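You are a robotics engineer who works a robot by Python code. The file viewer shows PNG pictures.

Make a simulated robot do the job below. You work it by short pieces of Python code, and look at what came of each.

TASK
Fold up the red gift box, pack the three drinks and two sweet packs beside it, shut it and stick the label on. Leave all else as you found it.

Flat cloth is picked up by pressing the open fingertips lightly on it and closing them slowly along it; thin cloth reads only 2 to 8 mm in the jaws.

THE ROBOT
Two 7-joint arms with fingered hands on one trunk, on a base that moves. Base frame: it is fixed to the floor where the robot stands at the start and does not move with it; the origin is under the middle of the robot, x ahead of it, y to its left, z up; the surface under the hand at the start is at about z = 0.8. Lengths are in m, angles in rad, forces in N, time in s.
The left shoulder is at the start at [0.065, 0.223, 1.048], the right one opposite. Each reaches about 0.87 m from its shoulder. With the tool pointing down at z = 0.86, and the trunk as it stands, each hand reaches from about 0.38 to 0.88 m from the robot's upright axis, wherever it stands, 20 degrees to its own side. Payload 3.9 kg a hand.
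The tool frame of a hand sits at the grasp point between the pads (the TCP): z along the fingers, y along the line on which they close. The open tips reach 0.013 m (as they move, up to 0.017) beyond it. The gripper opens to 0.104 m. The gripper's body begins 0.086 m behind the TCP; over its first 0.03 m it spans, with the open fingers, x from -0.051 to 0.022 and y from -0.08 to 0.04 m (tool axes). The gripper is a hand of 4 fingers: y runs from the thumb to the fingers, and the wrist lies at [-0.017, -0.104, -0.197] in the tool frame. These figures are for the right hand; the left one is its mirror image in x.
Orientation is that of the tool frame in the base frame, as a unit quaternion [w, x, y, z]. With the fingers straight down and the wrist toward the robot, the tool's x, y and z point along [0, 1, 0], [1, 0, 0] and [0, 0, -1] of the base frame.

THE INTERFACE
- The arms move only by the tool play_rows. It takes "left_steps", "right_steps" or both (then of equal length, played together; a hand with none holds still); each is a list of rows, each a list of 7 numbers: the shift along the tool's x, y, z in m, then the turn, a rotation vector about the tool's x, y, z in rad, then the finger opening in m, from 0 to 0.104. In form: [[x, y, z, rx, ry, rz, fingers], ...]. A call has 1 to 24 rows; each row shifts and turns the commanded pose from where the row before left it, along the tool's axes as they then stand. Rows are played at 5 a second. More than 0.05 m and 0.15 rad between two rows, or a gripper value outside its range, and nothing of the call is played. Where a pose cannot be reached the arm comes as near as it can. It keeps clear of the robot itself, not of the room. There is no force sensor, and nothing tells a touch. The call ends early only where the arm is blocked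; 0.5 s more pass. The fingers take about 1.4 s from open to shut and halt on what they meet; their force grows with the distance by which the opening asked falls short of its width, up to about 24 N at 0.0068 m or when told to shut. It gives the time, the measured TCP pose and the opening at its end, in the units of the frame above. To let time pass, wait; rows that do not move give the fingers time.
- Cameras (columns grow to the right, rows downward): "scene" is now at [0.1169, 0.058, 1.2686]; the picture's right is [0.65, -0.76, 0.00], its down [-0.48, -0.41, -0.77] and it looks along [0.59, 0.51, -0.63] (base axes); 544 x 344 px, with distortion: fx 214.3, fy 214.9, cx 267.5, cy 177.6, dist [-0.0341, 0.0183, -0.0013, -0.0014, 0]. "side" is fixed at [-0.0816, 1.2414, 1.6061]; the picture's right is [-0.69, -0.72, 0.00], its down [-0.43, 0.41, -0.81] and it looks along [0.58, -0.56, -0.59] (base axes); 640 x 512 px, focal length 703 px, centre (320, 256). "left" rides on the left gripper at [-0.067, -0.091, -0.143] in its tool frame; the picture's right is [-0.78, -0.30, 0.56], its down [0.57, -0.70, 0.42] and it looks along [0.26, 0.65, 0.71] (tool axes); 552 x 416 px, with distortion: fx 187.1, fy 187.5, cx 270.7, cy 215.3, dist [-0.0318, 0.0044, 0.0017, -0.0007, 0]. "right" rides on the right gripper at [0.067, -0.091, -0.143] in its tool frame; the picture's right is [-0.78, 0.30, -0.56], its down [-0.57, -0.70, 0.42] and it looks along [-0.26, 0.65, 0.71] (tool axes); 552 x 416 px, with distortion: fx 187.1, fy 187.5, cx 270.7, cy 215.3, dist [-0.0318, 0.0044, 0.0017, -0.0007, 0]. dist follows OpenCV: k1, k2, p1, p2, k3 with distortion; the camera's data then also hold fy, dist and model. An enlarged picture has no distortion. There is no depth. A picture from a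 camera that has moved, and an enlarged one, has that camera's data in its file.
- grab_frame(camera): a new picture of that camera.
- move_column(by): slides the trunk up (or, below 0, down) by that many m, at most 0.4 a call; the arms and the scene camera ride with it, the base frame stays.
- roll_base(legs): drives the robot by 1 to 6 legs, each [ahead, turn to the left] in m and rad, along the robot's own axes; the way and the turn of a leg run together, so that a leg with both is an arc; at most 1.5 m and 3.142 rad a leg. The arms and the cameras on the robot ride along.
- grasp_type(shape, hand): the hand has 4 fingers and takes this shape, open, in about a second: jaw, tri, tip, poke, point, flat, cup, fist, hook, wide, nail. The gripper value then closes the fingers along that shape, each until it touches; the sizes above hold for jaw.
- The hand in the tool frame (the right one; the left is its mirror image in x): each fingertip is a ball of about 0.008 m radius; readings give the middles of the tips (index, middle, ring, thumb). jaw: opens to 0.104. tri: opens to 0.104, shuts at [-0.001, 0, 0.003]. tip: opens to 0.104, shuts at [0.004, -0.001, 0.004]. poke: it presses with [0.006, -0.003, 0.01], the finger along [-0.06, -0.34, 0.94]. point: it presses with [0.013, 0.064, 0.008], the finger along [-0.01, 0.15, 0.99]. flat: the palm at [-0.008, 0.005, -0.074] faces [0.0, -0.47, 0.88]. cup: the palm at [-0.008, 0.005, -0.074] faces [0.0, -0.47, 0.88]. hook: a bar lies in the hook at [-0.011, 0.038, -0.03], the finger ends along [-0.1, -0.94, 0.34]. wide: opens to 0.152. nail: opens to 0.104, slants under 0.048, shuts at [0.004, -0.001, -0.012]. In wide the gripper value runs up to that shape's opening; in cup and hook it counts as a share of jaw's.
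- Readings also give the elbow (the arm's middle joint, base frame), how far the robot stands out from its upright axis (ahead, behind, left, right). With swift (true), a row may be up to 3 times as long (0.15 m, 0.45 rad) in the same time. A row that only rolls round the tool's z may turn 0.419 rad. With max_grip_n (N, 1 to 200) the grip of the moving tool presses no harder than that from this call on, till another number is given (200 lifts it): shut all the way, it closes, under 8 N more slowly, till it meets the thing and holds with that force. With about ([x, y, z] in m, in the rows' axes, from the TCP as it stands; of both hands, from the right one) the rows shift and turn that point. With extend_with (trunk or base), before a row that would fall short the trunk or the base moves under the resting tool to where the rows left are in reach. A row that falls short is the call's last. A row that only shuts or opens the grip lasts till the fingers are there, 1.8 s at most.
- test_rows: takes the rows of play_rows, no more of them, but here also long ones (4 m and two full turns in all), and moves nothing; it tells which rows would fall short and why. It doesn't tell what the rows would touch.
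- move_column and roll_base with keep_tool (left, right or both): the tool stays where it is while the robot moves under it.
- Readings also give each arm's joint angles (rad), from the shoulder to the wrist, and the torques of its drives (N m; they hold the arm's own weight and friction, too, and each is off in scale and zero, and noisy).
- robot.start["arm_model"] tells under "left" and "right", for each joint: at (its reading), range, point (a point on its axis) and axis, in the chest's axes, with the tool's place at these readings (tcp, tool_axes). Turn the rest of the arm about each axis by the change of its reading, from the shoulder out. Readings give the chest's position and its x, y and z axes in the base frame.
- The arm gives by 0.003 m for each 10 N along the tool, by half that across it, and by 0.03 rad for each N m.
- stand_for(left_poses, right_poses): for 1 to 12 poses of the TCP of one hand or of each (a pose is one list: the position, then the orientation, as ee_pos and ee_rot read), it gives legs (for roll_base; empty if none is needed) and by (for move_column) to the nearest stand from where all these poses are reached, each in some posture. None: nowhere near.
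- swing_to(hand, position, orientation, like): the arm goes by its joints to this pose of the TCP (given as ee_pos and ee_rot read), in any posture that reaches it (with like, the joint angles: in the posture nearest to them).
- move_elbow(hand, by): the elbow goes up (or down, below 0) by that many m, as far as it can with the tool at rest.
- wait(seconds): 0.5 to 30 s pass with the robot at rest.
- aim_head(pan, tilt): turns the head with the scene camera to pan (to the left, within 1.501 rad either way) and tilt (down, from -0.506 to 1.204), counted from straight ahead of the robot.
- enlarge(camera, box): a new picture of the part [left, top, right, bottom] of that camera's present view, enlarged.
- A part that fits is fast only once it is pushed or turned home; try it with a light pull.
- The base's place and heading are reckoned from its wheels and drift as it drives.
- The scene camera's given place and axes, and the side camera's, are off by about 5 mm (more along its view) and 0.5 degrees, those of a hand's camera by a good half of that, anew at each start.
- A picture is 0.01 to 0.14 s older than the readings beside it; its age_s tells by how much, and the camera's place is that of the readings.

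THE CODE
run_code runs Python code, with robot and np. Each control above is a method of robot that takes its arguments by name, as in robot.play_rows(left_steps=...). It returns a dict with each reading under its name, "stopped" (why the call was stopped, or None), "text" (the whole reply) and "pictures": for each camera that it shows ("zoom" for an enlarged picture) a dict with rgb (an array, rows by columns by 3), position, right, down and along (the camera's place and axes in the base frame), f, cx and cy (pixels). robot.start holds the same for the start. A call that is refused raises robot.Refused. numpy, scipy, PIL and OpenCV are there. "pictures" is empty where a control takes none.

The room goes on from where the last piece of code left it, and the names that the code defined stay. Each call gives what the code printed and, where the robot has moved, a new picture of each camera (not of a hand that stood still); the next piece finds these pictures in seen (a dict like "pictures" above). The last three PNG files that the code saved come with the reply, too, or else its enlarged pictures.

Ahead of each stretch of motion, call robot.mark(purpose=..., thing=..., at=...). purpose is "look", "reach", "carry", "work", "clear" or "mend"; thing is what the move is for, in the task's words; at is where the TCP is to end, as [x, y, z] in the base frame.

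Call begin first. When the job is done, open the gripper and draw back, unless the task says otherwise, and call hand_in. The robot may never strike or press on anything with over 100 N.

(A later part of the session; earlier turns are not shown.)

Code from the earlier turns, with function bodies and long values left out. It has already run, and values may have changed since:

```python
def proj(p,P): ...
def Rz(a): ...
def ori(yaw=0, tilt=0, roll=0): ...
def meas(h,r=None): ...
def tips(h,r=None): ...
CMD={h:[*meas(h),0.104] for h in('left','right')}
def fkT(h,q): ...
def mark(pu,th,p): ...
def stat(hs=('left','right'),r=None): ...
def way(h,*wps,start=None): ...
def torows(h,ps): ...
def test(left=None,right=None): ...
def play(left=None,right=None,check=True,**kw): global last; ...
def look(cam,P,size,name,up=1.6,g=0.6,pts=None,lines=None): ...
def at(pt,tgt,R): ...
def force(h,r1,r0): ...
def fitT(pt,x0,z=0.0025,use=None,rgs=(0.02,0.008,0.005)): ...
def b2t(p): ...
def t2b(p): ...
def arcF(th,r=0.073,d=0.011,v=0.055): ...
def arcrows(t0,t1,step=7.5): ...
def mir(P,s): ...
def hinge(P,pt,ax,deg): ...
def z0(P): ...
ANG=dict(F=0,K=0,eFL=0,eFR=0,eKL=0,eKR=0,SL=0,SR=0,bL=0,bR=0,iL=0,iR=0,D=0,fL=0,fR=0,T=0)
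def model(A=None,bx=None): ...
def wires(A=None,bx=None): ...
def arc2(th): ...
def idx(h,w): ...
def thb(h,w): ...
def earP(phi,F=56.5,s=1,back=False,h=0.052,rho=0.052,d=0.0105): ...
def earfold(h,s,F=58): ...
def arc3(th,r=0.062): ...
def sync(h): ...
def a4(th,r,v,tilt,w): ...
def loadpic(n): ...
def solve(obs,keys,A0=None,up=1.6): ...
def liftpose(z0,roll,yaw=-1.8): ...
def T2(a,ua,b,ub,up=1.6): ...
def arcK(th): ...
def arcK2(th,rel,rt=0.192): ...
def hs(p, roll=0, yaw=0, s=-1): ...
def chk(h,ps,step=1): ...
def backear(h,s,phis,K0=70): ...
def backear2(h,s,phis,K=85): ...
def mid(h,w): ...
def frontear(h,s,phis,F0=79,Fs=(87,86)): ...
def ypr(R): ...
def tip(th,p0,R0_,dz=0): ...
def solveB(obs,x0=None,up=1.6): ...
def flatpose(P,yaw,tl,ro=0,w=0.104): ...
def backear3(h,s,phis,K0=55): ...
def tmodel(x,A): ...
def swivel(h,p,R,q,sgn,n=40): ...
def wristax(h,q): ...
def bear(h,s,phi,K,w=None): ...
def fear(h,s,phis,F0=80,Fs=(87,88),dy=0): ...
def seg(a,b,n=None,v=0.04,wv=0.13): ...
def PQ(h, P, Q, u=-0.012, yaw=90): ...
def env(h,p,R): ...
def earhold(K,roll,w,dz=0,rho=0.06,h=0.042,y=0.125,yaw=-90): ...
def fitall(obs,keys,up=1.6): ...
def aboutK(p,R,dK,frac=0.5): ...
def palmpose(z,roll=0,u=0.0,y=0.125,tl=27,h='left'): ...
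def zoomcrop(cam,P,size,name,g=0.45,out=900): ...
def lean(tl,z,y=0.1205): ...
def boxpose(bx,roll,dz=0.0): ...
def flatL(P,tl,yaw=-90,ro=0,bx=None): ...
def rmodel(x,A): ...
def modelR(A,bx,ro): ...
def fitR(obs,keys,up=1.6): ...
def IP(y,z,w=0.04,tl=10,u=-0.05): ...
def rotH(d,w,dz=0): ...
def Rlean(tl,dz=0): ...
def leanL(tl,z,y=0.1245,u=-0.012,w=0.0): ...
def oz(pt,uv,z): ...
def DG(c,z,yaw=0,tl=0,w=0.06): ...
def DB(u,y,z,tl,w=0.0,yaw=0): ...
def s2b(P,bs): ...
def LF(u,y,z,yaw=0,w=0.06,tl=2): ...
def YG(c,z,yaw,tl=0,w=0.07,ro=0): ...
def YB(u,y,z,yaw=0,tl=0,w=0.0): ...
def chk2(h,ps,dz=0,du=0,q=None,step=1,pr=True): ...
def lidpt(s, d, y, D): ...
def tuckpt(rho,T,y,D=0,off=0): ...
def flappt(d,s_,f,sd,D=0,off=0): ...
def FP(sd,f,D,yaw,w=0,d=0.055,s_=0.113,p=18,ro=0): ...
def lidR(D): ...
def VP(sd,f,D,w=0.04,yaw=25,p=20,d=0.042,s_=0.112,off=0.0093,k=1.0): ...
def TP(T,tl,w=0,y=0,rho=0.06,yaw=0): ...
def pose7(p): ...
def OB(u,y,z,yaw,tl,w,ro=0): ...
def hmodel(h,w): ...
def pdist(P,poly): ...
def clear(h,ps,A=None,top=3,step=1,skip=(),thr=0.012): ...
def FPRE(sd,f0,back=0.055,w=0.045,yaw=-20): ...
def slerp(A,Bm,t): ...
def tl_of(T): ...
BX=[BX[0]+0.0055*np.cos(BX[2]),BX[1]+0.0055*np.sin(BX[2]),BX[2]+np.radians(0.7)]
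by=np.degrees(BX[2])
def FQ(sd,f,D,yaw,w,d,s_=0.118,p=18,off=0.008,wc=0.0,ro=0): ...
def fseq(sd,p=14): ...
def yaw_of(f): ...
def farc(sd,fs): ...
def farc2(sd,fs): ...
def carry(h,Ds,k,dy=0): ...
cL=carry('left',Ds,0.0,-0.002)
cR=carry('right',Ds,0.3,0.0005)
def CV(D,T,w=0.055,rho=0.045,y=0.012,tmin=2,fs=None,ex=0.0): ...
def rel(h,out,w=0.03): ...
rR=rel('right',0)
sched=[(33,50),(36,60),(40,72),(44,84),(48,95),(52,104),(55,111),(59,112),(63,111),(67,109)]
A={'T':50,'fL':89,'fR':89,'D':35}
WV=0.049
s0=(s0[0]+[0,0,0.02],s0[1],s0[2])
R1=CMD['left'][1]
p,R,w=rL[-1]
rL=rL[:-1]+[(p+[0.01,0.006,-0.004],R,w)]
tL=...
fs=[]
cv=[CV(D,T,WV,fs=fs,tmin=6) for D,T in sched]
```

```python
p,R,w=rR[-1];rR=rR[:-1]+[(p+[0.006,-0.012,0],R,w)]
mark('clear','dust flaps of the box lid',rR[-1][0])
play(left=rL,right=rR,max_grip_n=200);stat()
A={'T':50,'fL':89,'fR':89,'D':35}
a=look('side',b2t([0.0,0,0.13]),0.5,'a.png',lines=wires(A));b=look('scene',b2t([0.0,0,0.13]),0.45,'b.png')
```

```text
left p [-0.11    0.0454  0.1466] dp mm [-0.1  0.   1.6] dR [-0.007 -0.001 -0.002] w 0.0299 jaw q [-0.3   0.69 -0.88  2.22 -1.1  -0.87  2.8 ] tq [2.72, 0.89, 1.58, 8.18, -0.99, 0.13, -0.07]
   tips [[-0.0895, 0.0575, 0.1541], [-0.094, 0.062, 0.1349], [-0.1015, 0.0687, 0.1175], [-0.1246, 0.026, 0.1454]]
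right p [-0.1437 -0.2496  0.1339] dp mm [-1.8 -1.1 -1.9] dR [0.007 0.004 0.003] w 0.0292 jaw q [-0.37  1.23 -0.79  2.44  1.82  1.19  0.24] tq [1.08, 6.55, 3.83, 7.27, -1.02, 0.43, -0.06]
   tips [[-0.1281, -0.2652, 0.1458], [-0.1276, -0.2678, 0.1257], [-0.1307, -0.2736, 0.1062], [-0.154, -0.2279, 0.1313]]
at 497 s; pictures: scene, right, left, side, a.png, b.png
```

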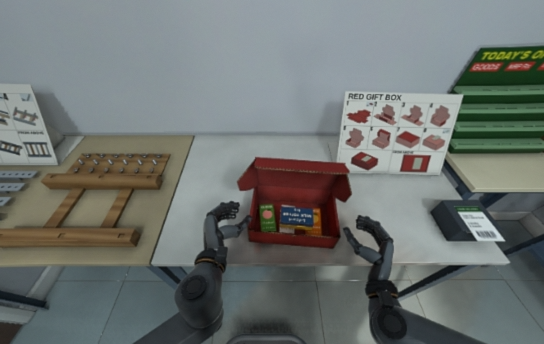

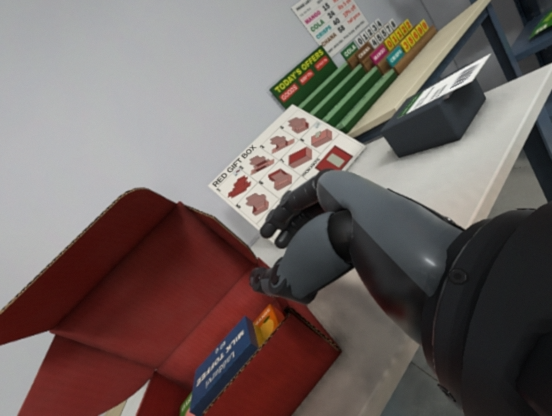

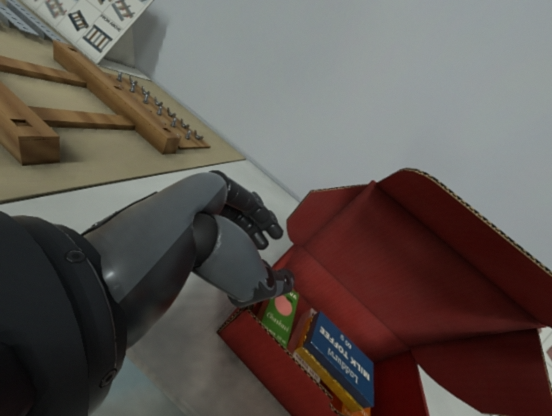

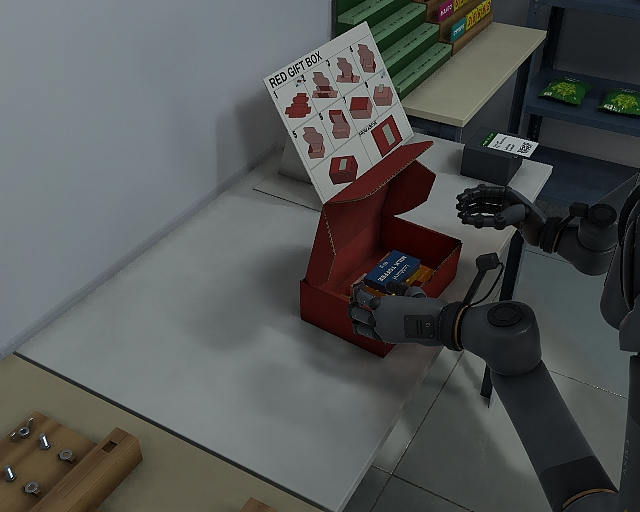

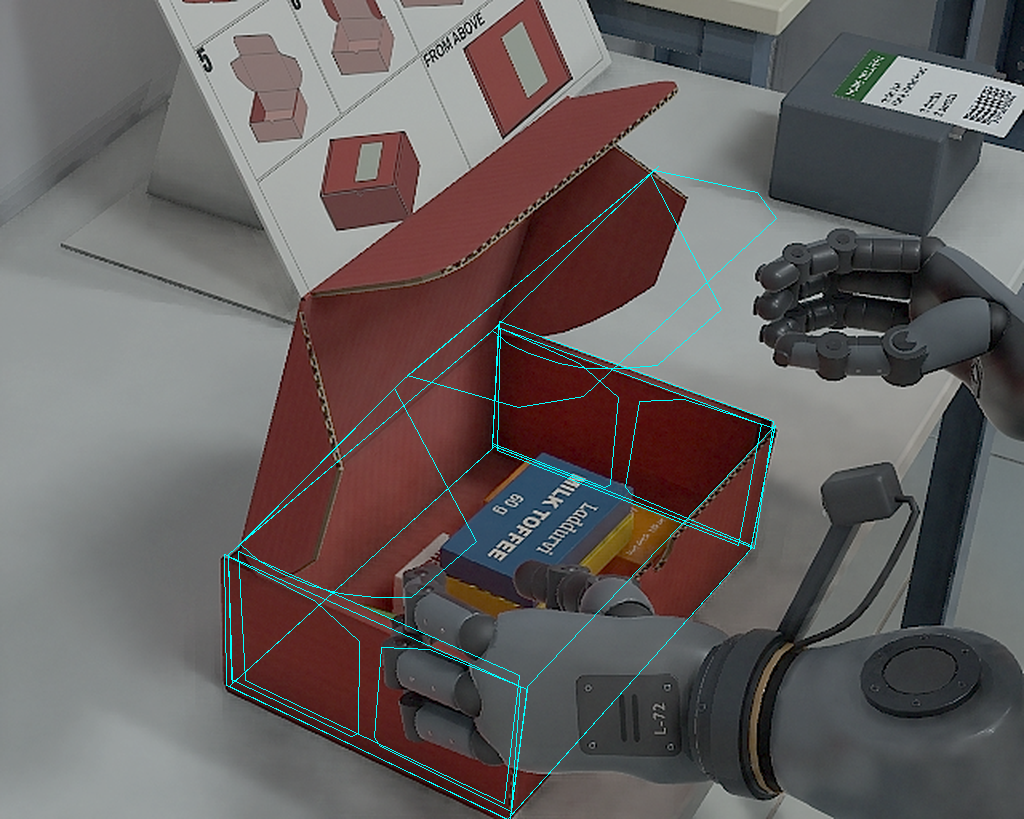

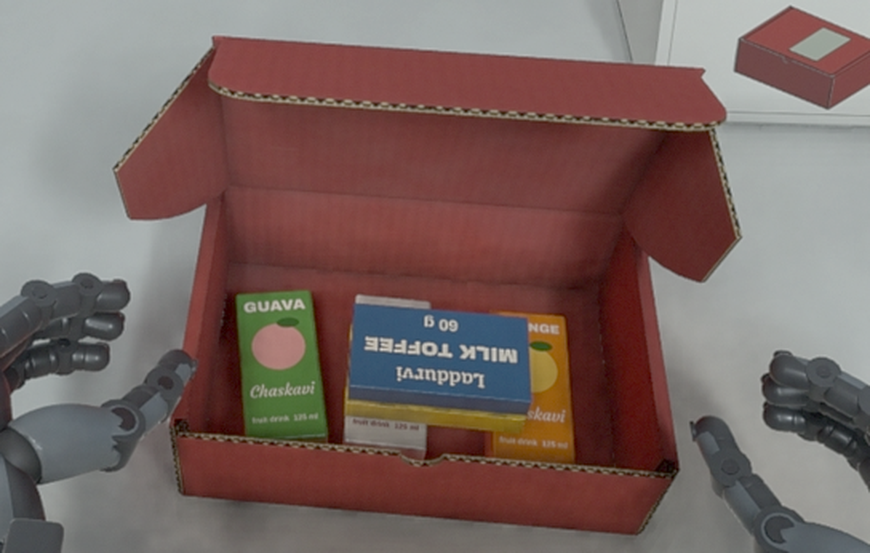

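```python
obs=[(a,'lid',1,(303,297)),(a,'lid',2,(570,98)),(a,'flapL',7,(341,466)),(a,'flapL',6,(316,560)),(a,'flapR',7,(686,197)),(a,'flapR',6,(655,283)),(a,'tuck',2,(441,274)),(a,'tuck',3,(668,100)),
 (a,(0.083,0.1288,0),0,(226,688)),(a,(-0.083,0.1288,0),0,(510,817)),(a,(-0.083,-0.1288,0.086),0,(774,427)),(a,(0.083,0.1288,0.086),0,(222,556))]
bx,an=fitall(obs,['D','fL','fR','T']);print(BX)
a2=look('side',b2t([0.0,0,0.13]),0.5,'a.png',lines=wires(an,bx))
```

```text
[-0.0567 -0.1012 -0.1064] {'D': 12.8, 'fL': 57.5, 'fR': 73.3, 'T': 55.9} [-10.3  -1.9  -4.5  -2.4  -0.9  -1.6   0.2  -3.6   0.4   0.1   0.5   0.3  20.7  -8.9   2.9   2.2  -3.7   2.9  -5.9  11.5   1.7  -3.5  -2.7  -0.1]
[np.float64(-0.05590474054310752), np.float64(-0.10430198552794445), np.float64(-0.09569382199403023)]
at 497 s; pictures: a.png
```

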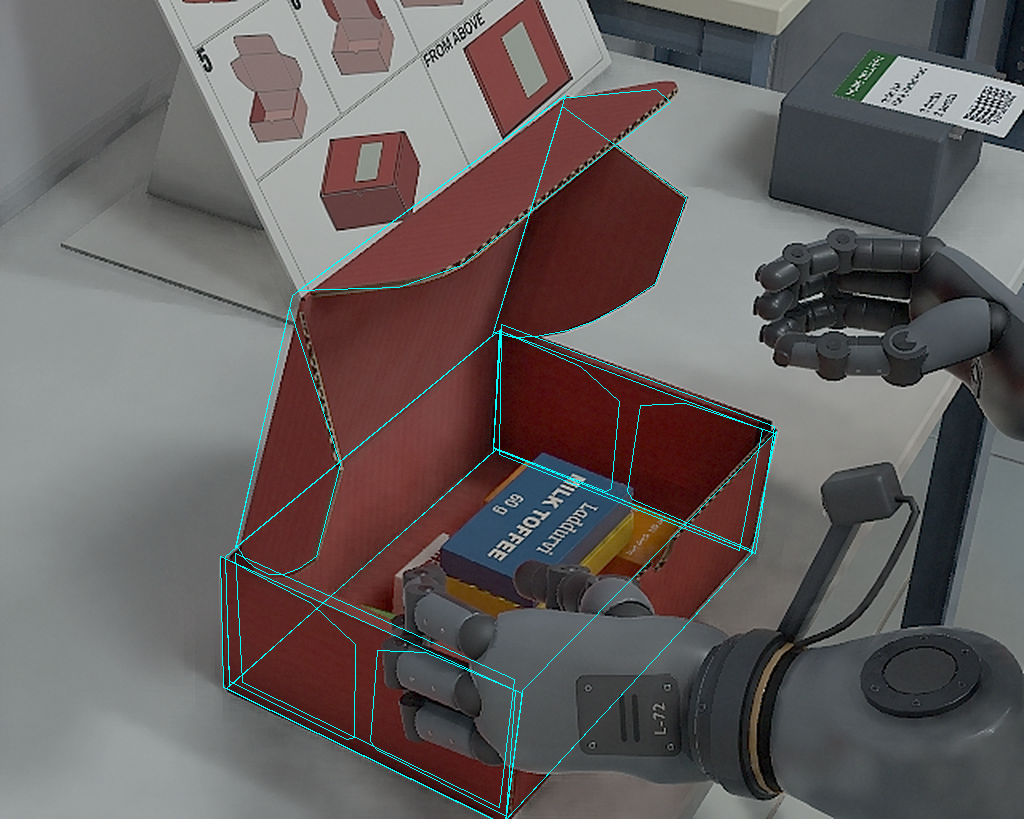

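```python
from scipy.optimize import least_squares
def fitA(obs,keys,x0,bx=None):
    def res(x):
        M=model(dict(zip(keys,x)),bx);return np.concatenate([proj(pt,M[k][i])[0]*1.6-uv for pt,k,i,uv in obs])
    s=least_squares(res,x0);print(dict(zip(keys,np.round(s.x,1).tolist())),np.round(s.fun,1));return dict(zip(keys,s.x))
an=fitA(obs[:6],['D','fL','fR'],[14,55,65]);an['T']=49
a2=look('side',b2t([0.0,0,0.13]),0.5,'a.png',lines=wires(an));b=look('scene',b2t([0.0,0,0.13]),0.45,'b.png',lines=wires(an))
c=look('right',b2t([0.03,-0.1,0.13]),0.3,'c.png',lines=wires(an))
```

```text
{'D': 14.0, 'fL': 54.6, 'fR': 73.4} [-0.7 -0.5 -0.6 -2.5  0.6  1.7 -0.7 -1.8  2.3  1.   0.3  0. ]
at 497 s; pictures: a.png, b.png, c.png
```

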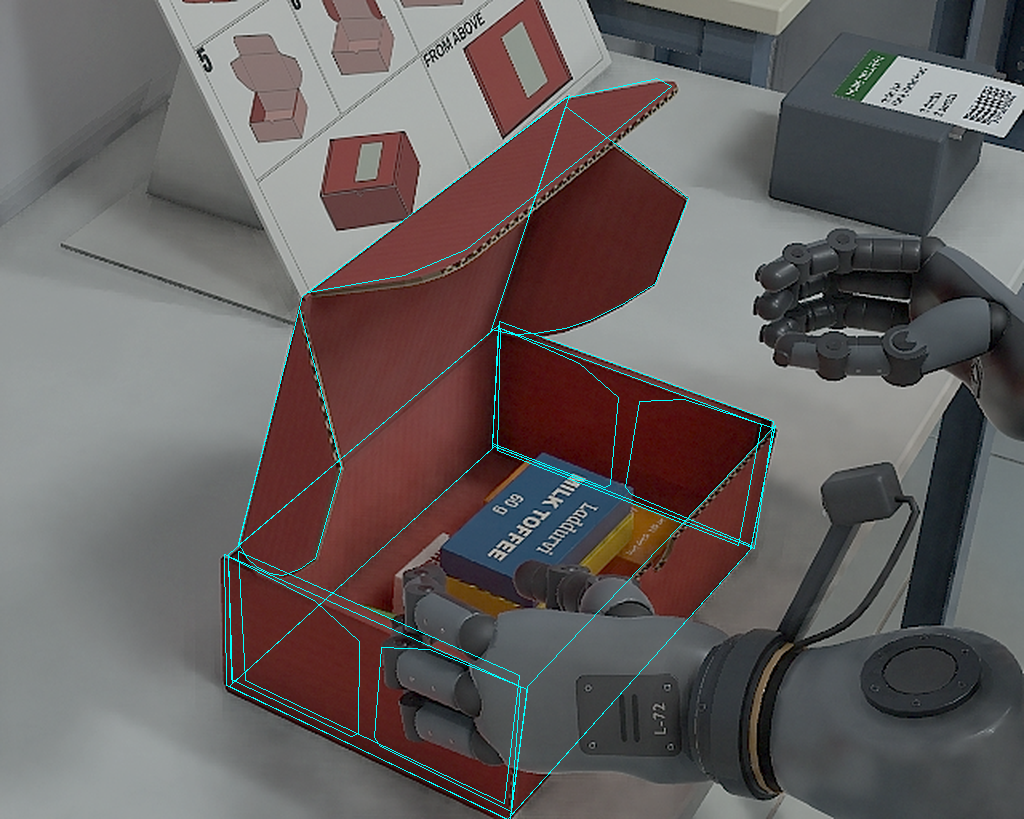

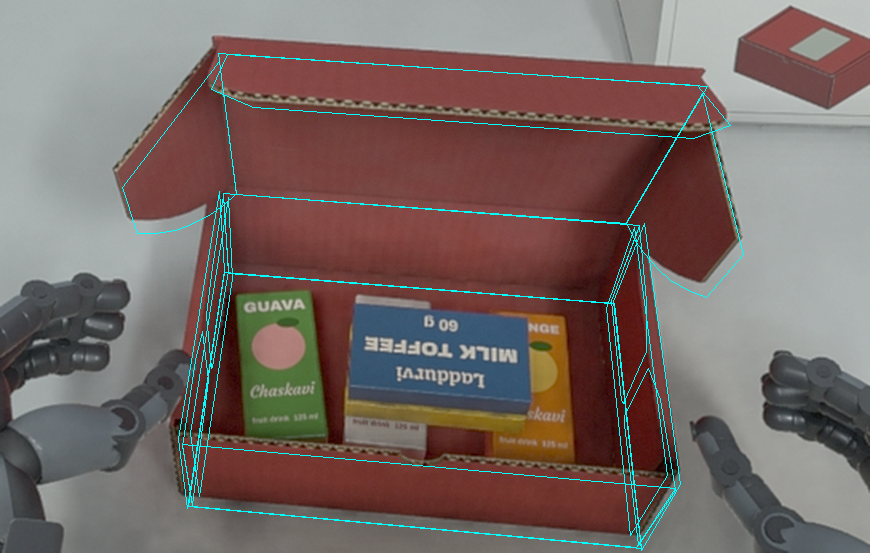

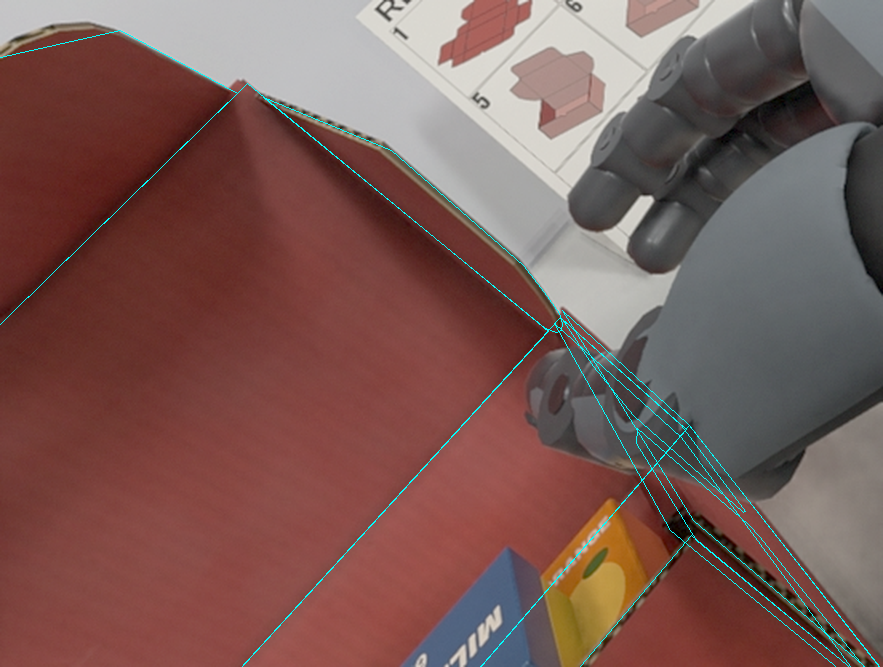

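```python
ANG.update(D=14,fL=54.6,fR=73.4,T=52)
def VQ(sd,f,D,k=0.8,**kw):
    kw={'w':0.04,'yaw':25,'p':28,'d':0.04,'s_':0.112,**kw};return VP(sd,f,D,k=(14+(D-14)*k)/D,**kw)
plan={}
for h,sd,f0 in(('left',1,50),('right',-1,68)):
    pv=VQ(sd,f0,14);R1=CMD[h][1];pv0=(pv[0]+Rz(BX[2])@[0.004,sd*0.022,0.004],pv[1],0.04)
    t=way(h,(b2t([-0.04,sd*0.2,0.165]),slerp(R1,pv[1],0.3),0.035),(b2t([0.02,sd*(0.205 if sd>0 else 0.19),0.185]),slerp(R1,pv[1],0.7),0.04),pv0,pv)
    fs_=np.linspace(f0,104,6)[1:];push=[VQ(sd,f,14) for f in fs_]
    Ds=[18,23,29,35,41,47,52];car=[VQ(sd,104,D) for D in Ds]
    plan[h]=(t,push,car);print(h,len(t));test(**{h:t+push});test(**{h:t[::2]+push+car});chk2(h,t+push+car,step=4)
    clear(h,t,step=2);clear(h,push,[{'fL':f,'fR':f} for f in fs_],top=5,step=2);clear(h,car,[{'fL':104,'fR':104,'D':D} for D in Ds],top=6,step=3)
```

```text
left 14
left every row is in reach
left fingertips at the last pose, as now bent (base frame): [[0.575, 0.599, 1.001], [0.581, 0.609, 0.984], [0.588, 0.622, 0.97], [0.533, 0.616, 0.983]]
left every row is in reach
left fingertips at the last pose, as now bent (base frame): [[0.515, 0.587, 0.957], [0.528, 0.599, 0.947], [0.54, 0.613, 0.939], [0.487, 0.607, 0.923]]
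[-0.102  0.059  0.15 ] [-0.49  0.52 -0.66  2.23 -1.02 -0.53  2.53] e 0.0 mg 0.29 3 elb [-0.59  0.32  0.19] wr [-0.31  0.13  0.2 ]
[-0.065  0.098  0.169] [-0.33  0.85 -0.46  2.25 -0.14 -0.2   1.92] e 0.0 mg 0.27 3 elb [-0.53  0.41  0.23] wr [-0.23  0.24  0.22]
[-0.016  0.098  0.185] [ 0.35  1.34 -0.94  2.02  0.36  0.22  1.79] e 0.0 mg 0.49 3 elb [-0.39  0.47  0.35] wr [-0.11  0.29  0.24]
[0.02  0.051 0.197] [ 1.09  1.2  -1.6   1.63  0.2   0.62  2.01] e 0.0 mg 0.89 3 elb [-0.27  0.42  0.41] wr [0.   0.26 0.27]
[-0.001  0.012  0.19 ] [ 1.08  1.17 -1.6   1.74  0.26  0.5   1.94] e 0.0 mg 0.78 3 elb [-0.27  0.42  0.4 ] wr [-0.02  0.22  0.26]
[-0.021 -0.001  0.181] [ 0.94  1.18 -1.48  1.84  0.3   0.4   1.71] e 0.0 mg 0.67 3 elb [-0.28  0.43  0.38] wr [-0.05  0.21  0.25]
[-0.054  0.002  0.148] [ 0.53  1.12 -1.18  1.91  0.25  0.39  1.24] e 0.0 mg 0.6 3 elb [-0.34  0.44  0.31] wr [-0.1   0.22  0.2 ]
[-0.059  0.003  0.139] [ 0.46  1.09 -1.13  1.9   0.23  0.41  1.15] e 0.0 mg 0.61 3 elb [-0.35  0.44  0.3 ] wr [-0.11  0.22  0.18]
0 [-0.061  0.158  0.15 ] 0.031 [] low 0.113
2 [-0.047  0.186  0.16 ] 0.034 [] low 0.125
4 [-0.028  0.201  0.169] 0.036 [] low 0.135
6 [-0.004  0.203  0.177] 0.038 [] low 0.145
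8 [0.02  0.205 0.185] 0.04 [] low 0.155
10 [0.04  0.183 0.191] 0.04 [] low 0.162
12 [0.061 0.162 0.197] 0.04 [] low 0.17
13 [0.057 0.14  0.193] 0.04 [(1.2, 'ttip', 'flapL'), (10.6, 'tdist', 'flapL')] low 0.166
0 [0.051 0.134 0.192] 0.04 [(-1.8, 'ttip', 'flapL'), (7.7, 'itip', 'lid'), (7.8, 'itip', 'flapL'), (8.4, 'tdist', 'flapL')] low 0.164
2 [0.043 0.121 0.19 ] 0.04 [(-1.1, 'ttip', 'flapL'), (-0.3, 'itip', 'lid'), (3.8, 'mtip', 'lid'), (5.1, 'mtip', 'flapL'), (7.8, 'itip', 'flapL')] low 0.162
4 [0.041 0.106 0.189] 0.04 [(-3.0, 'itip', 'lid'), (-0.3, 'ttip', 'flapL'), (1.1, 'mtip', 'lid'), (6.9, 'rtip', 'lid'), (9.3, 'rtip', 'flapL')] low 0.162
0 [0.033 0.106 0.186] 0.04 [(-2.9, 'itip', 'lid'), (-0.3, 'ttip', 'flapL'), (0.9, 'mtip', 'lid'), (6.5, 'rtip', 'lid'), (9.0, 'rtip', 'flapL'), (11.9, 'tdist', 'flapL')] low 0.16
3 [0.006 0.106 0.166] 0.04 [(-2.7, 'itip', 'lid'), (-0.3, 'ttip', 'flapL'), (0.1, 'mtip', 'lid'), (4.7, 'rtip', 'lid'), (7.4, 'rtip', 'flapL'), (11.9, 'tdist', 'flapL')] low 0.142
6 [-0.013  0.106  0.139] 0.04 [(-2.6, 'itip', 'lid'), (-0.8, 'mtip', 'lid'), (-0.3, 'ttip', 'flapL'), (2.8, 'rtip', 'lid'), (5.8, 'rtip', 'flapL'), (11.8, 'tdist', 'flapL')] low 0.111
right 14
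right every row is in reach
right fingertips at the last pose, as now bent (base frame): [[0.61, 0.425, 0.999], [0.619, 0.418, 0.983], [0.631, 0.408, 0.969], [0.578, 0.393, 0.982]]
right every row is in reach
right fingertips at the last pose, as now bent (base frame): [[0.55, 0.413, 0.955], [0.566, 0.407, 0.945], [0.583, 0.399, 0.938], [0.531, 0.384, 0.922]]
[-0.135 -0.261  0.143] [-0.37  1.36 -0.74  2.45  1.84  1.12  0.31] e 0.0 mg 0.07 3 elb [-0.51 -0.52  0.35] wr [-0.35 -0.3   0.13]
[-0.103 -0.299  0.169] [-0.27  1.75 -0.71  2.35  1.65  0.89  0.73] e 0.0 mg 0.17 3 elb [-0.47 -0.53  0.46] wr [-0.29 -0.42  0.17]
[-0.054 -0.295  0.185] [ 0.    1.7  -0.79  2.06  0.9   0.62  1.36] e 0.0 mg 0.46 3 elb [-0.45 -0.53  0.44] wr [-0.18 -0.47  0.22]
[-0.019 -0.261  0.195] [ 0.59  1.54 -1.19  1.7   0.14  0.77  1.99] e 0.0 mg 0.81 3 elb [-0.38 -0.52  0.42] wr [-0.07 -0.47  0.27]
[-0.025 -0.224  0.19 ] [ 0.66  1.53 -1.28  1.81  0.21  0.66  1.92] e 0.0 mg 0.71 3 elb [-0.38 -0.52  0.42] wr [-0.08 -0.43  0.26]
[-0.041 -0.212  0.181] [ 0.55  1.55 -1.21  1.91  0.33  0.59  1.65] e 0.0 mg 0.6 3 elb [-0.39 -0.53  0.42] wr [-0.11 -0.42  0.25]
[-0.074 -0.209  0.148] [ 0.19  1.5  -0.96  2.    0.5   0.62  1.05] e 0.0 mg 0.51 3 elb [-0.43 -0.53  0.39] wr [-0.16 -0.41  0.2 ]
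[-0.079 -0.209  0.139] [ 0.13  1.47 -0.93  1.99  0.5   0.64  0.95] e 0.0 mg 0.52 3 elb [-0.43 -0.53  0.38] wr [-0.17 -0.41  0.18]
0 [-0.064 -0.164  0.143] 0.031 [] low 0.079
2 [-0.048 -0.188  0.158] 0.034 [] low 0.101
4 [-0.028 -0.198  0.169] 0.036 [] low 0.124
6 [-0.004 -0.194  0.177] 0.038 [] low 0.146
8 [ 0.02  -0.19   0.185] 0.04 [] low 0.157
10 [ 0.036 -0.171  0.19 ] 0.04 [] low 0.162
12 [ 0.052 -0.152  0.195] 0.04 [] low 0.168
13 [ 0.048 -0.13   0.191] 0.04 [(2.3, 'ttip', 'flapR'), (4.5, 'itip', 'lid'), (5.5, 'itip', 'flapR')] low 0.164
0 [ 0.045 -0.126  0.191] 0.04 [(-1.4, 'ttip', 'flapR'), (1.8, 'itip', 'lid'), (5.6, 'itip', 'flapR'), (5.9, 'mtip', 'lid'), (6.0, 'mtip', 'flapR')] low 0.163
2 [ 0.042 -0.116  0.19 ] 0.04 [(-1.9, 'itip', 'lid'), (-0.9, 'ttip', 'flapR'), (2.3, 'mtip', 'lid'), (6.7, 'mtip', 'flapR'), (8.1, 'rtip', 'flapR')] low 0.162
4 [ 0.041 -0.106  0.189] 0.04 [(-3.0, 'itip', 'lid'), (-0.3, 'ttip', 'flapR'), (1.1, 'mtip', 'lid'), (6.9, 'rtip', 'lid'), (9.3, 'rtip', 'flapR')] low 0.162
0 [ 0.033 -0.106  0.186] 0.04 [(-2.9, 'itip', 'lid'), (-0.3, 'ttip', 'flapR'), (0.9, 'mtip', 'lid'), (6.5, 'rtip', 'lid'), (9.0, 'rtip', 'flapR'), (11.9, 'tdist', 'flapR')] low 0.16
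3 [ 0.006 -0.106  0.166] 0.04 [(-2.7, 'itip', 'lid'), (-0.3, 'ttip', 'flapR'), (0.1, 'mtip', 'lid'), (4.7, 'rtip', 'lid'), (7.4, 'rtip', 'flapR'), (11.9, 'tdist', 'flapR')] low 0.142
6 [-0.013 -0.106  0.139] 0.04 [(-2.6, 'itip', 'lid'), (-0.8, 'mtip', 'lid'), (-0.3, 'ttip', 'flapR'), (2.8, 'rtip', 'lid'), (5.8, 'rtip', 'flapR'), (11.8, 'tdist', 'flapR')] low 0.111
at 497 s; pictures: scene, side
```

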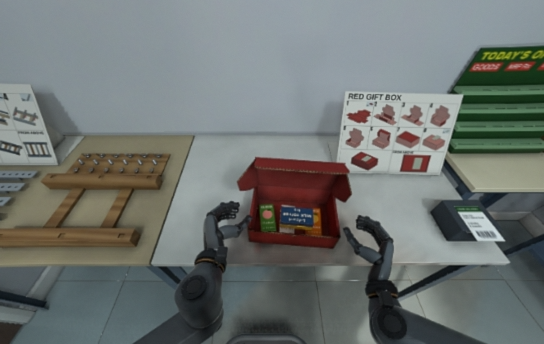

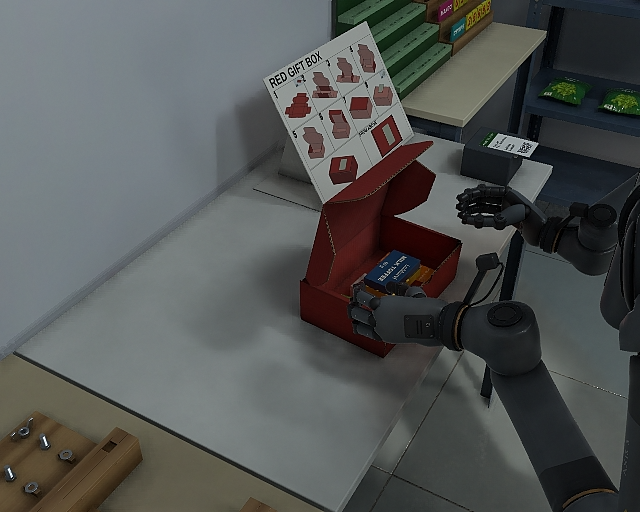

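```python
for h,sd,f0 in(('left',1,50),('right',-1,68)):
    pv=VQ(sd,f0,14,d=0.038);R1=CMD[h][1];pv0=(pv[0]+Rz(BX[2])@[0.004,sd*0.022,0.004],pv[1],0.04)
    t=way(h,(b2t([-0.04,sd*0.2,0.165]),slerp(R1,pv[1],0.3),0.035),(b2t([0.02,sd*(0.205 if sd>0 else 0.19),0.185]),slerp(R1,pv[1],0.7),0.04),pv0,pv)
    push=[VQ(sd,f,14,d=0.0355) for f in([60,70,80,92,104] if sd>0 else [71,76,82,92,104])]
    plan[h]=(t,push)
mark('mend','dust flaps of the box lid',plan['right'][1][-1][0])
play(left=plan['left'][0]+plan['left'][1],right=plan['right'][0]+plan['right'][1]);stat()
for h in('left','right'):print(t2b(meas(h)[0]),[np.round(t2b(t),4) for t in tips(h)])
A={'fL':100,'fR':100,'D':14}
a=look('side',b2t([0.02,0,0.15]),0.5,'a.png',lines=wires(A));b=look('scene',b2t([0.02,0,0.15]),0.45,'b.png')
```

```text
left p [-0.0016 -0.0012  0.1906] dp mm [-0.7  0.7  0.1] dR [-0.001  0.003 -0.001] w 0.0384 jaw q [ 0.62  0.95 -0.93  1.55 -0.66  0.65  2.59] tq [15.11, 4.48, 7.92, 5.0, 0.76, 0.33, 0.05]
   tips [[0.016, -0.0208, 0.202], [0.0246, -0.0129, 0.185], [0.0363, -0.0033, 0.1711], [-0.0254, 0.0112, 0.1828]]
right p [-0.0223 -0.2164  0.1901] dp mm [-0.8 -1.1 -0.4] dR [0.002 0.002 0.004] w 0.0405 jaw q [ 0.54  1.48 -1.12  1.78  0.09  0.65  2.02] tq [11.51, 8.83, 8.89, 2.92, 0.71, 0.67, 0.01]
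   tips [[-0.0009, -0.1997, 0.2018], [0.0067, -0.2087, 0.1855], [0.0145, -0.2222, 0.1701], [-0.0503, -0.2238, 0.1816]]
[0.0442 0.1078 0.1906] [array([0.0636, 0.09  , 0.202 ]), array([0.0714, 0.0987, 0.185 ]), array([0.0821, 0.1093, 0.1711]), array([0.0193, 0.1179, 0.1828])]
[ 0.0442 -0.1084  0.1901] [array([ 0.0639, -0.0897,  0.2018]), array([ 0.0723, -0.0979,  0.1855]), array([ 0.0813, -0.1106,  0.1701]), array([ 0.017 , -0.1184,  0.1816])]
at 501 s; pictures: scene, right, left, side, a.png, b.png
```

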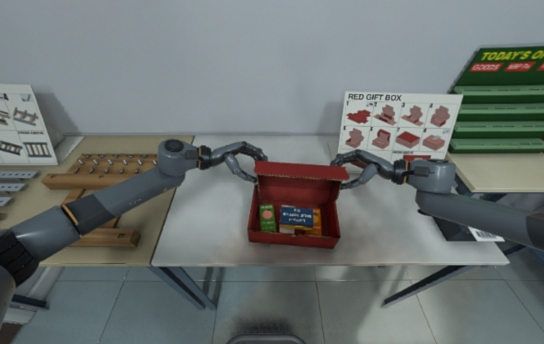

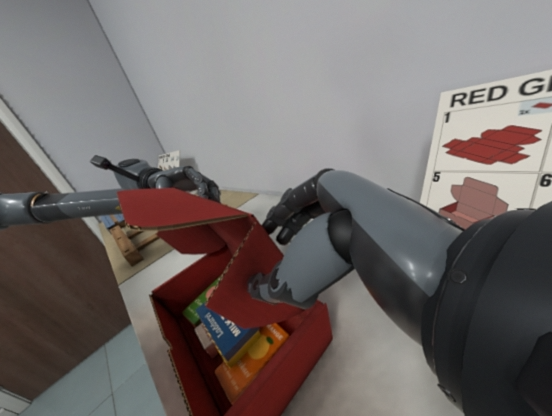

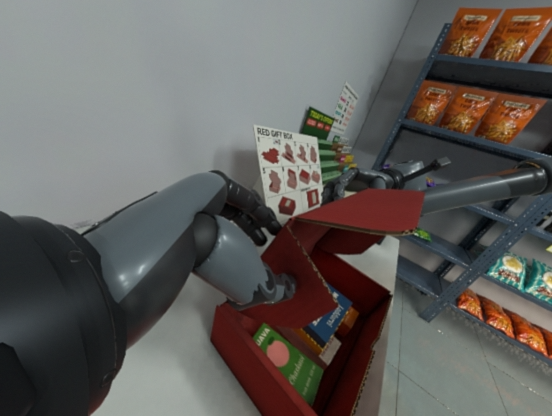

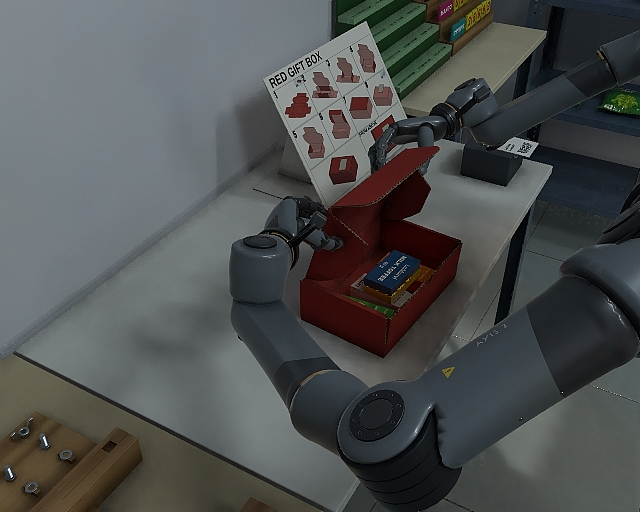

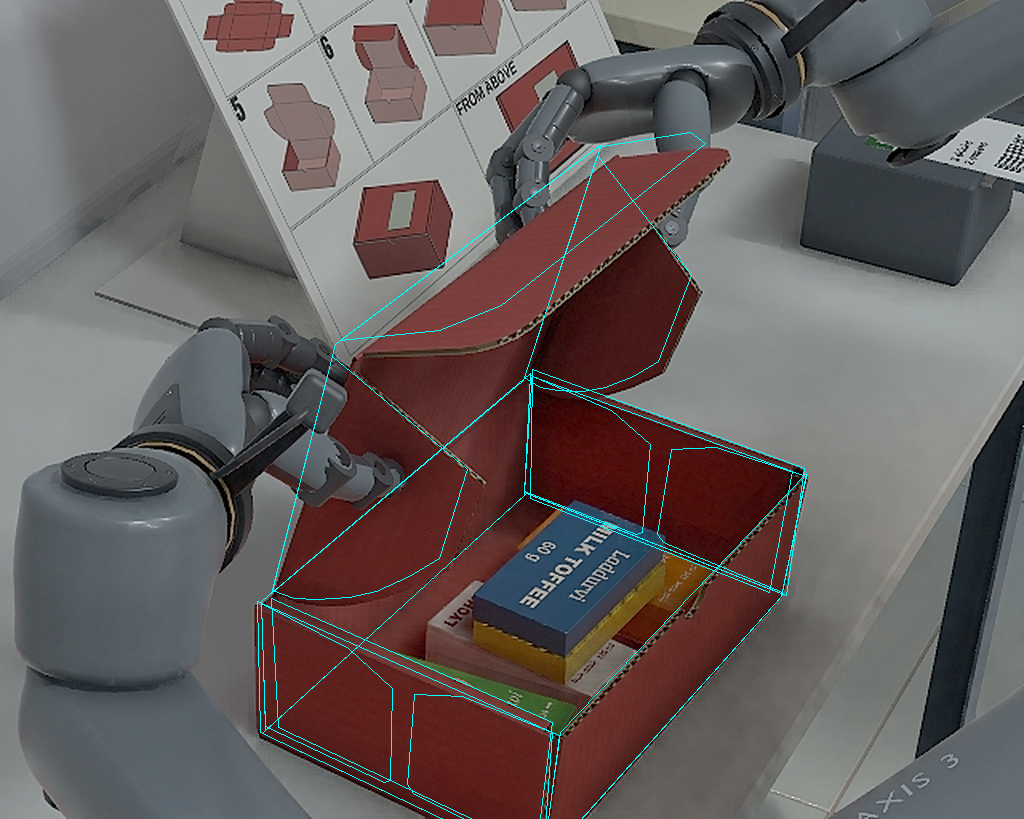

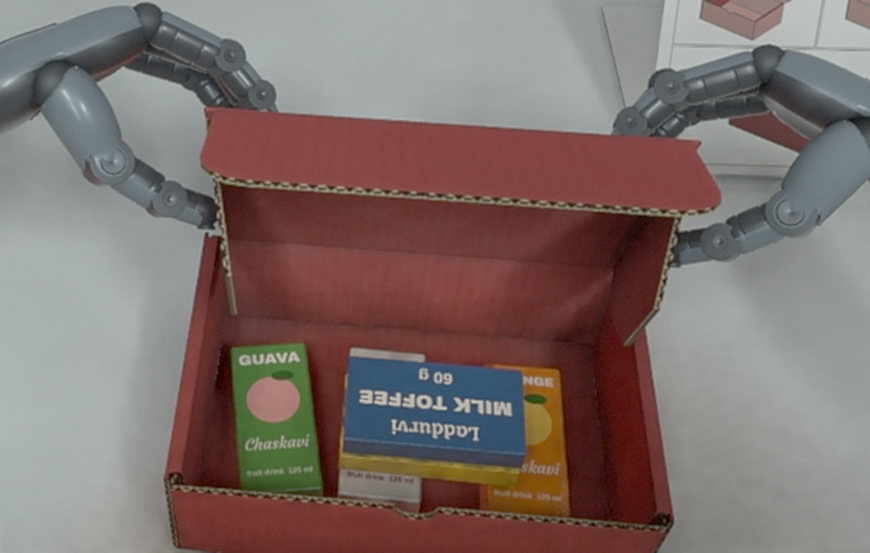

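```python
Ds=[19,25,31,37,43,48,52]
car={sd:[VQ(sd,102,D,d=0.037) for D in Ds] for sd in(1,-1)}
mark('work','box lid with its dust flaps',car[-1][-1][0])
play(left=car[1],right=car[-1]);stat()
for h in('left','right'):print(t2b(meas(h)[0]),[np.round(t2b(t),4) for t in tips(h)])
A={'fL':101,'fR':101,'D':51}
a=look('side',b2t([0.0,0,0.12]),0.5,'a.png',lines=wires(A));b=look('scene',b2t([0.0,0,0.12]),0.45,'b.png')
```

```text
left p [-0.0582  0.0049  0.1432] dp mm [-1.   0.5  1.4] dR [-0.001  0.002  0.   ] w 0.0406 jaw q [ 0.16  0.79 -0.65  1.71 -0.7   0.6   1.86] tq [10.86, 3.69, 5.24, 6.63, 0.51, 0.61, 0.11]
   tips [[-0.0475, -0.0139, 0.1632], [-0.0328, -0.0067, 0.1521], [-0.0156, 0.0024, 0.1456], [-0.076, 0.0158, 0.1235]]
right p [-0.0775 -0.2122  0.1418] dp mm [ 0.3 -1.3  0. ] dR [ 0.001 -0.005 -0.   ] w 0.0404 jaw q [-0.04  1.36 -0.71  1.94  0.26  0.62  1.14] tq [7.32, 9.35, 5.87, 3.08, -0.33, 0.83, -0.01]
   tips [[-0.064, -0.1938, 0.1619], [-0.0501, -0.2044, 0.1522], [-0.0358, -0.2186, 0.1437], [-0.097, -0.2201, 0.1215]]
[-0.0127  0.1085  0.1432] [array([-0.0003,  0.0908,  0.1632]), array([0.0137, 0.0994, 0.1521]), array([0.0299, 0.1101, 0.1456]), array([-0.0314,  0.1176,  0.1235])]
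[-0.0112 -0.1094  0.1418] [array([ 0.0005, -0.0899,  0.1619]), array([ 0.0153, -0.0991,  0.1522]), array([ 0.0309, -0.1118,  0.1437]), array([-0.0299, -0.1192,  0.1215])]
at 503 s; pictures: scene, right, left, side, a.png, b.png
```

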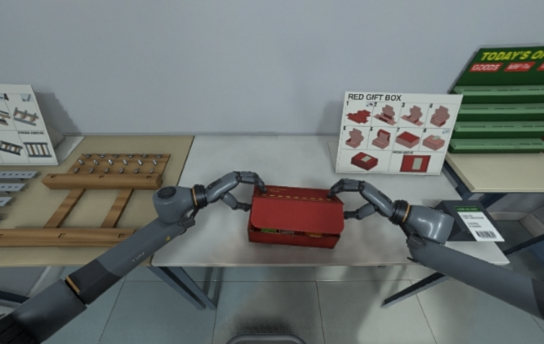

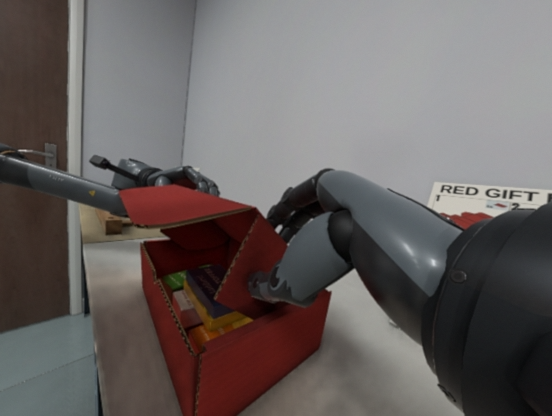

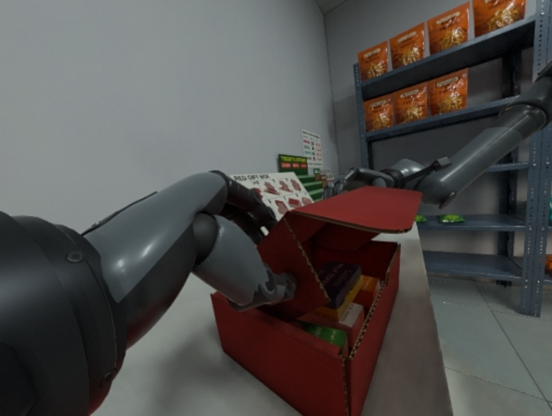

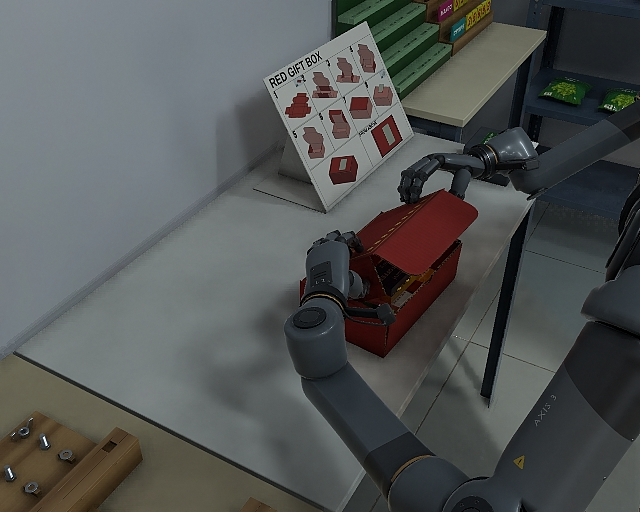

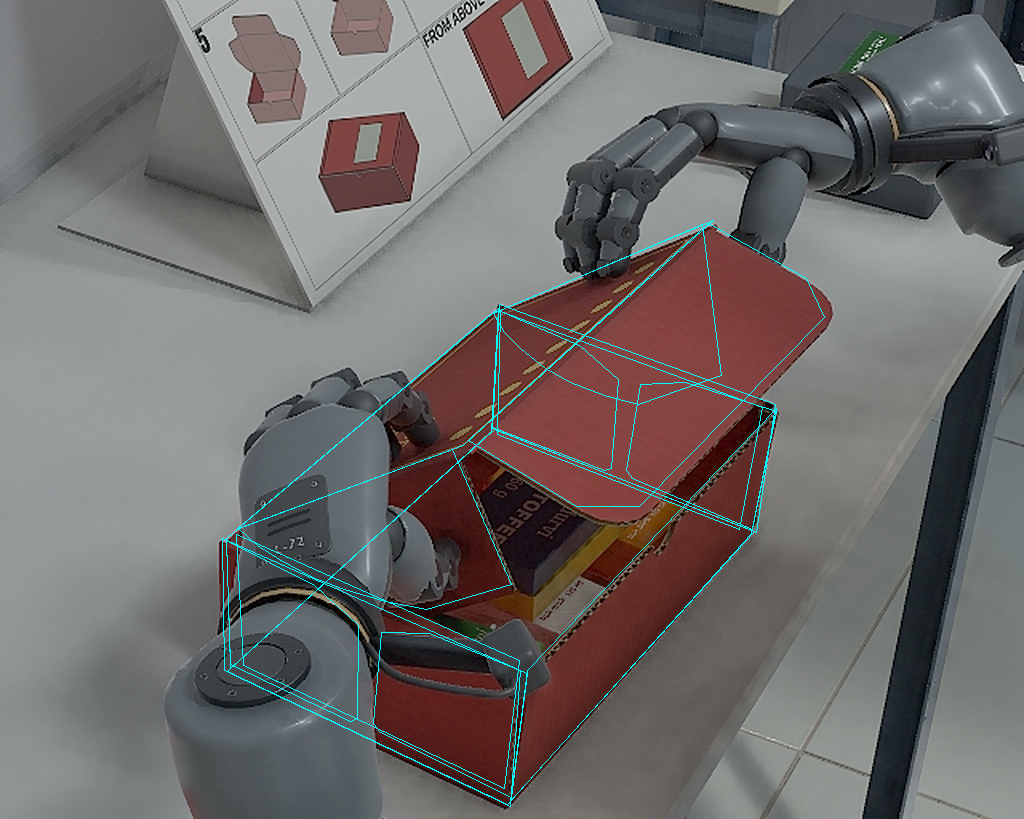

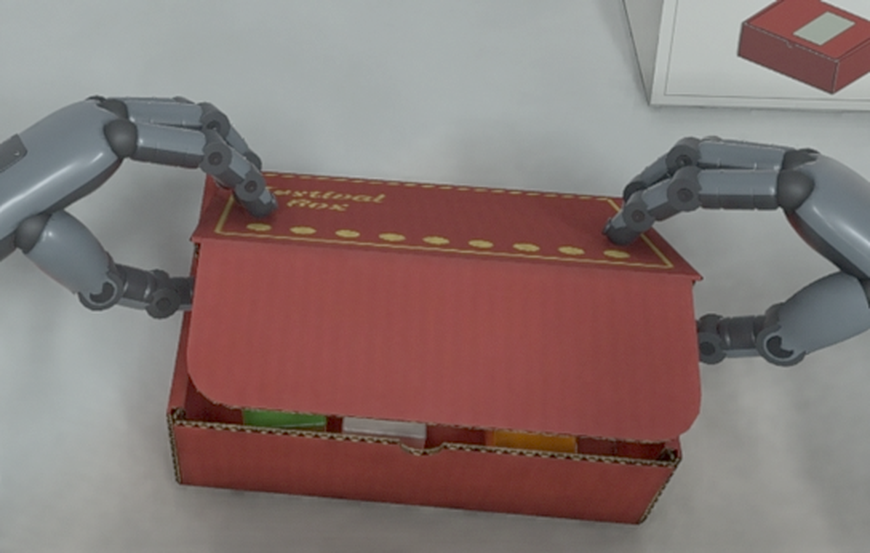

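```python
def shift(ps,dv): return (ps[0]+Rz(BX[2])@np.array(dv,float),ps[1],ps[2])
eR=[shift(CMD['right'],[0,-0.005,0]),shift(CMD['right'],[0,-0.010,0])]
eL=[shift(CMD['left'],[0,0.005,0]),shift(CMD['left'],[0,0.011,0.0005])]
sched=[(51,54),(51,65),(51,76),(52,87),(53,97),(54,105),(55,111)]
fs=[];cv=[CV(D,T,WV,fs=fs,tmin=10,ex=-0.003,y=0.015) for D,T in sched];print([(a,b,float(c),float(d)) for a,b,c,d in fs])
s0=shift(cv[0],[0,0,0.016]);R1=CMD['left'][1]
tL=way('left',(b2t([-0.005,0.14,0.175]),slerp(R1,s0[1],0.15),0.042),(b2t([-0.015,0.12,0.215]),slerp(R1,s0[1],0.55),0.046),(b2t([-0.04,0.05,0.218]),slerp(R1,s0[1],0.9),WV),s0,start=eL[-1])
cv2=[CV(D,T,WV,tmin=10,ex=-0.002,y=0.015) for D,T in((59,111),(63,110),(67,108))]
test(left=eL+tL);test(left=eL+tL[::2]+cv+cv2);chk2('left',eL+tL+cv+cv2,step=3)
A={'fL':89,'fR':89,'D':51}
clear('left',eL+tL,A);clear('left',cv,[{'T':T,'fL':89,'fR':89,'D':D} for D,T in sched],top=4)
```

```text
[(51, 54, 0.144, 10.0), (51, 65, 0.144, 10.0), (51, 76, 0.142, 15.5), (52, 87, 0.138, 21.2), (53, 97, 0.132, 24.7), (54, 105, 0.126, 25.7), (55, 111, 0.12, 25.9)]
left every row is in reach
left fingertips at the last pose, as now bent (base frame): [[0.508, 0.501, 1.008], [0.503, 0.52, 1.007], [0.5, 0.541, 1.011], [0.451, 0.499, 0.998]]
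left every row is in reach
left fingertips at the last pose, as now bent (base frame): [[0.507, 0.501, 0.939], [0.503, 0.52, 0.937], [0.497, 0.54, 0.941], [0.46, 0.5, 0.905]]
[-0.057  0.009  0.142] [ 0.17  0.82 -0.67  1.71 -0.65  0.6   1.82] e 0.0 mg 0.8 3 elb [-0.4   0.4   0.22] wr [-0.1   0.22  0.18]
[-0.048  0.036  0.175] [ 0.25  1.1  -0.77  1.92 -0.52  0.33  1.9 ] e 0.0 mg 0.59 3 elb [-0.39  0.44  0.29] wr [-0.12  0.24  0.24]
[-0.056  0.021  0.205] [ 0.82  1.42 -1.35  2.3  -0.2  -0.32  1.91] e 0.0 mg 0.21 3 elb [-0.34  0.46  0.41] wr [-0.17  0.18  0.32]
[-0.075 -0.017  0.216] [ 1.02  1.17 -1.41  2.49  0.2  -1.06  1.68] e 0.0 mg 0.03 3 elb [-0.27  0.42  0.4 ] wr [-0.21  0.08  0.37]
[-0.101 -0.067  0.212] [ 1.1   0.73 -1.39  2.39  0.33 -1.66  1.7 ] e 0.0 mg 0.12 3 elb [-0.2   0.32  0.35] wr [-0.24 -0.02  0.38]
[-0.109 -0.084  0.181] [ 1.16  0.63 -1.51  2.31  0.33 -1.7   1.81] e 0.0 mg 0.2 3 elb [-0.19  0.29  0.35] wr [-0.24 -0.05  0.36]
[-0.102 -0.085  0.161] [ 0.87  0.55 -1.54  2.2  -0.23 -1.72  1.68] e 0.0 mg 0.29 5 elb [-0.23  0.29  0.27] wr [-0.28 -0.05  0.3 ]
[-0.099 -0.085  0.141] [ 0.46  0.43 -1.34  2.09 -0.59 -1.54  1.4 ] e 0.0 mg 0.43 3 elb [-0.33  0.28  0.19] wr [-0.28 -0.05  0.26]
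[-0.108 -0.084  0.124] [ 0.23  0.38 -1.29  1.99 -0.94 -1.34  1.4 ] e 0.0 mg 0.53 3 elb [-0.39  0.28  0.16] wr [-0.31 -0.05  0.22]
0 [-0.012  0.113  0.142] 0.04 [(-4.5, 'ttip', 'flapL'), (-1.6, 'itip', 'lid'), (0.5, 'mtip', 'lid')] low 0.113
1 [-0.012  0.119  0.142] 0.04 [(-1.2, 'itip', 'lid'), (0.9, 'mtip', 'lid'), (1.5, 'ttip', 'flapL')] low 0.114
2 [-0.008  0.13   0.159] 0.041 [] low 0.131
3 [-0.005  0.14   0.175] 0.042 [] low 0.148
4 [-0.008  0.135  0.185] 0.043 [] low 0.159
5 [-0.01   0.13   0.195] 0.044 [] low 0.17
6 [-0.013  0.125  0.205] 0.045 [(7.4, 'ttip', 'lid'), (9.1, 'ttip', 'flapL'), (11.7, 'ttip', 'tuck')] low 0.181
7 [-0.015  0.12   0.215] 0.046 [(9.0, 'ttip', 'lid'), (11.9, 'ttip', 'tuck')] low 0.193
8 [-0.021  0.103  0.216] 0.047 [(9.2, 'ttip', 'tuck'), (10.0, 'ttip', 'lid')] low 0.194
9 [-0.028  0.085  0.216] 0.048 [] low 0.196
10 [-0.034  0.067  0.217] 0.048 [] low 0.198
11 [-0.04   0.05   0.218] 0.049 [] low 0.2
12 [-0.048  0.032  0.212] 0.049 [] low 0.194
13 [-0.056  0.015  0.205] 0.049 [(11.2, 'ttip', 'tuck')] low 0.188
0 [-0.056  0.015  0.189] 0.049 [(-2.8, 'ttip', 'tuck'), (6.2, 'itip', 'lid'), (6.2, 'mtip', 'lid'), (8.8, 'rtip', 'lid')] low 0.172
1 [-0.055  0.015  0.181] 0.049 [(-2.3, 'ttip', 'tuck'), (0.3, 'itip', 'lid'), (0.3, 'mtip', 'lid'), (2.9, 'rtip', 'lid')] low 0.163
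2 [-0.053  0.015  0.175] 0.049 [(-1.8, 'ttip', 'tuck'), (-0.2, 'itip', 'lid'), (-0.2, 'mtip', 'lid'), (2.1, 'rtip', 'lid')] low 0.155
3 [-0.051  0.015  0.168] 0.049 [(-1.3, 'ttip', 'tuck'), (-0.1, 'itip', 'lid'), (-0.1, 'mtip', 'lid'), (1.9, 'rtip', 'lid')] low 0.145
4 [-0.047  0.015  0.161] 0.049 [(-0.8, 'ttip', 'tuck'), (0.1, 'itip', 'lid'), (0.1, 'mtip', 'lid'), (2.0, 'rtip', 'lid')] low 0.136
5 [-0.044  0.015  0.155] 0.049 [(-0.4, 'ttip', 'tuck'), (0.1, 'itip', 'lid'), (0.1, 'mtip', 'lid'), (2.0, 'rtip', 'lid')] low 0.129
6 [-0.04   0.015  0.15 ] 0.049 [(-0.1, 'ttip', 'tuck'), (0.2, 'itip', 'lid'), (0.2, 'mtip', 'lid'), (2.1, 'rtip', 'lid')] low 0.124
at 503 s; pictures: scene, side
```

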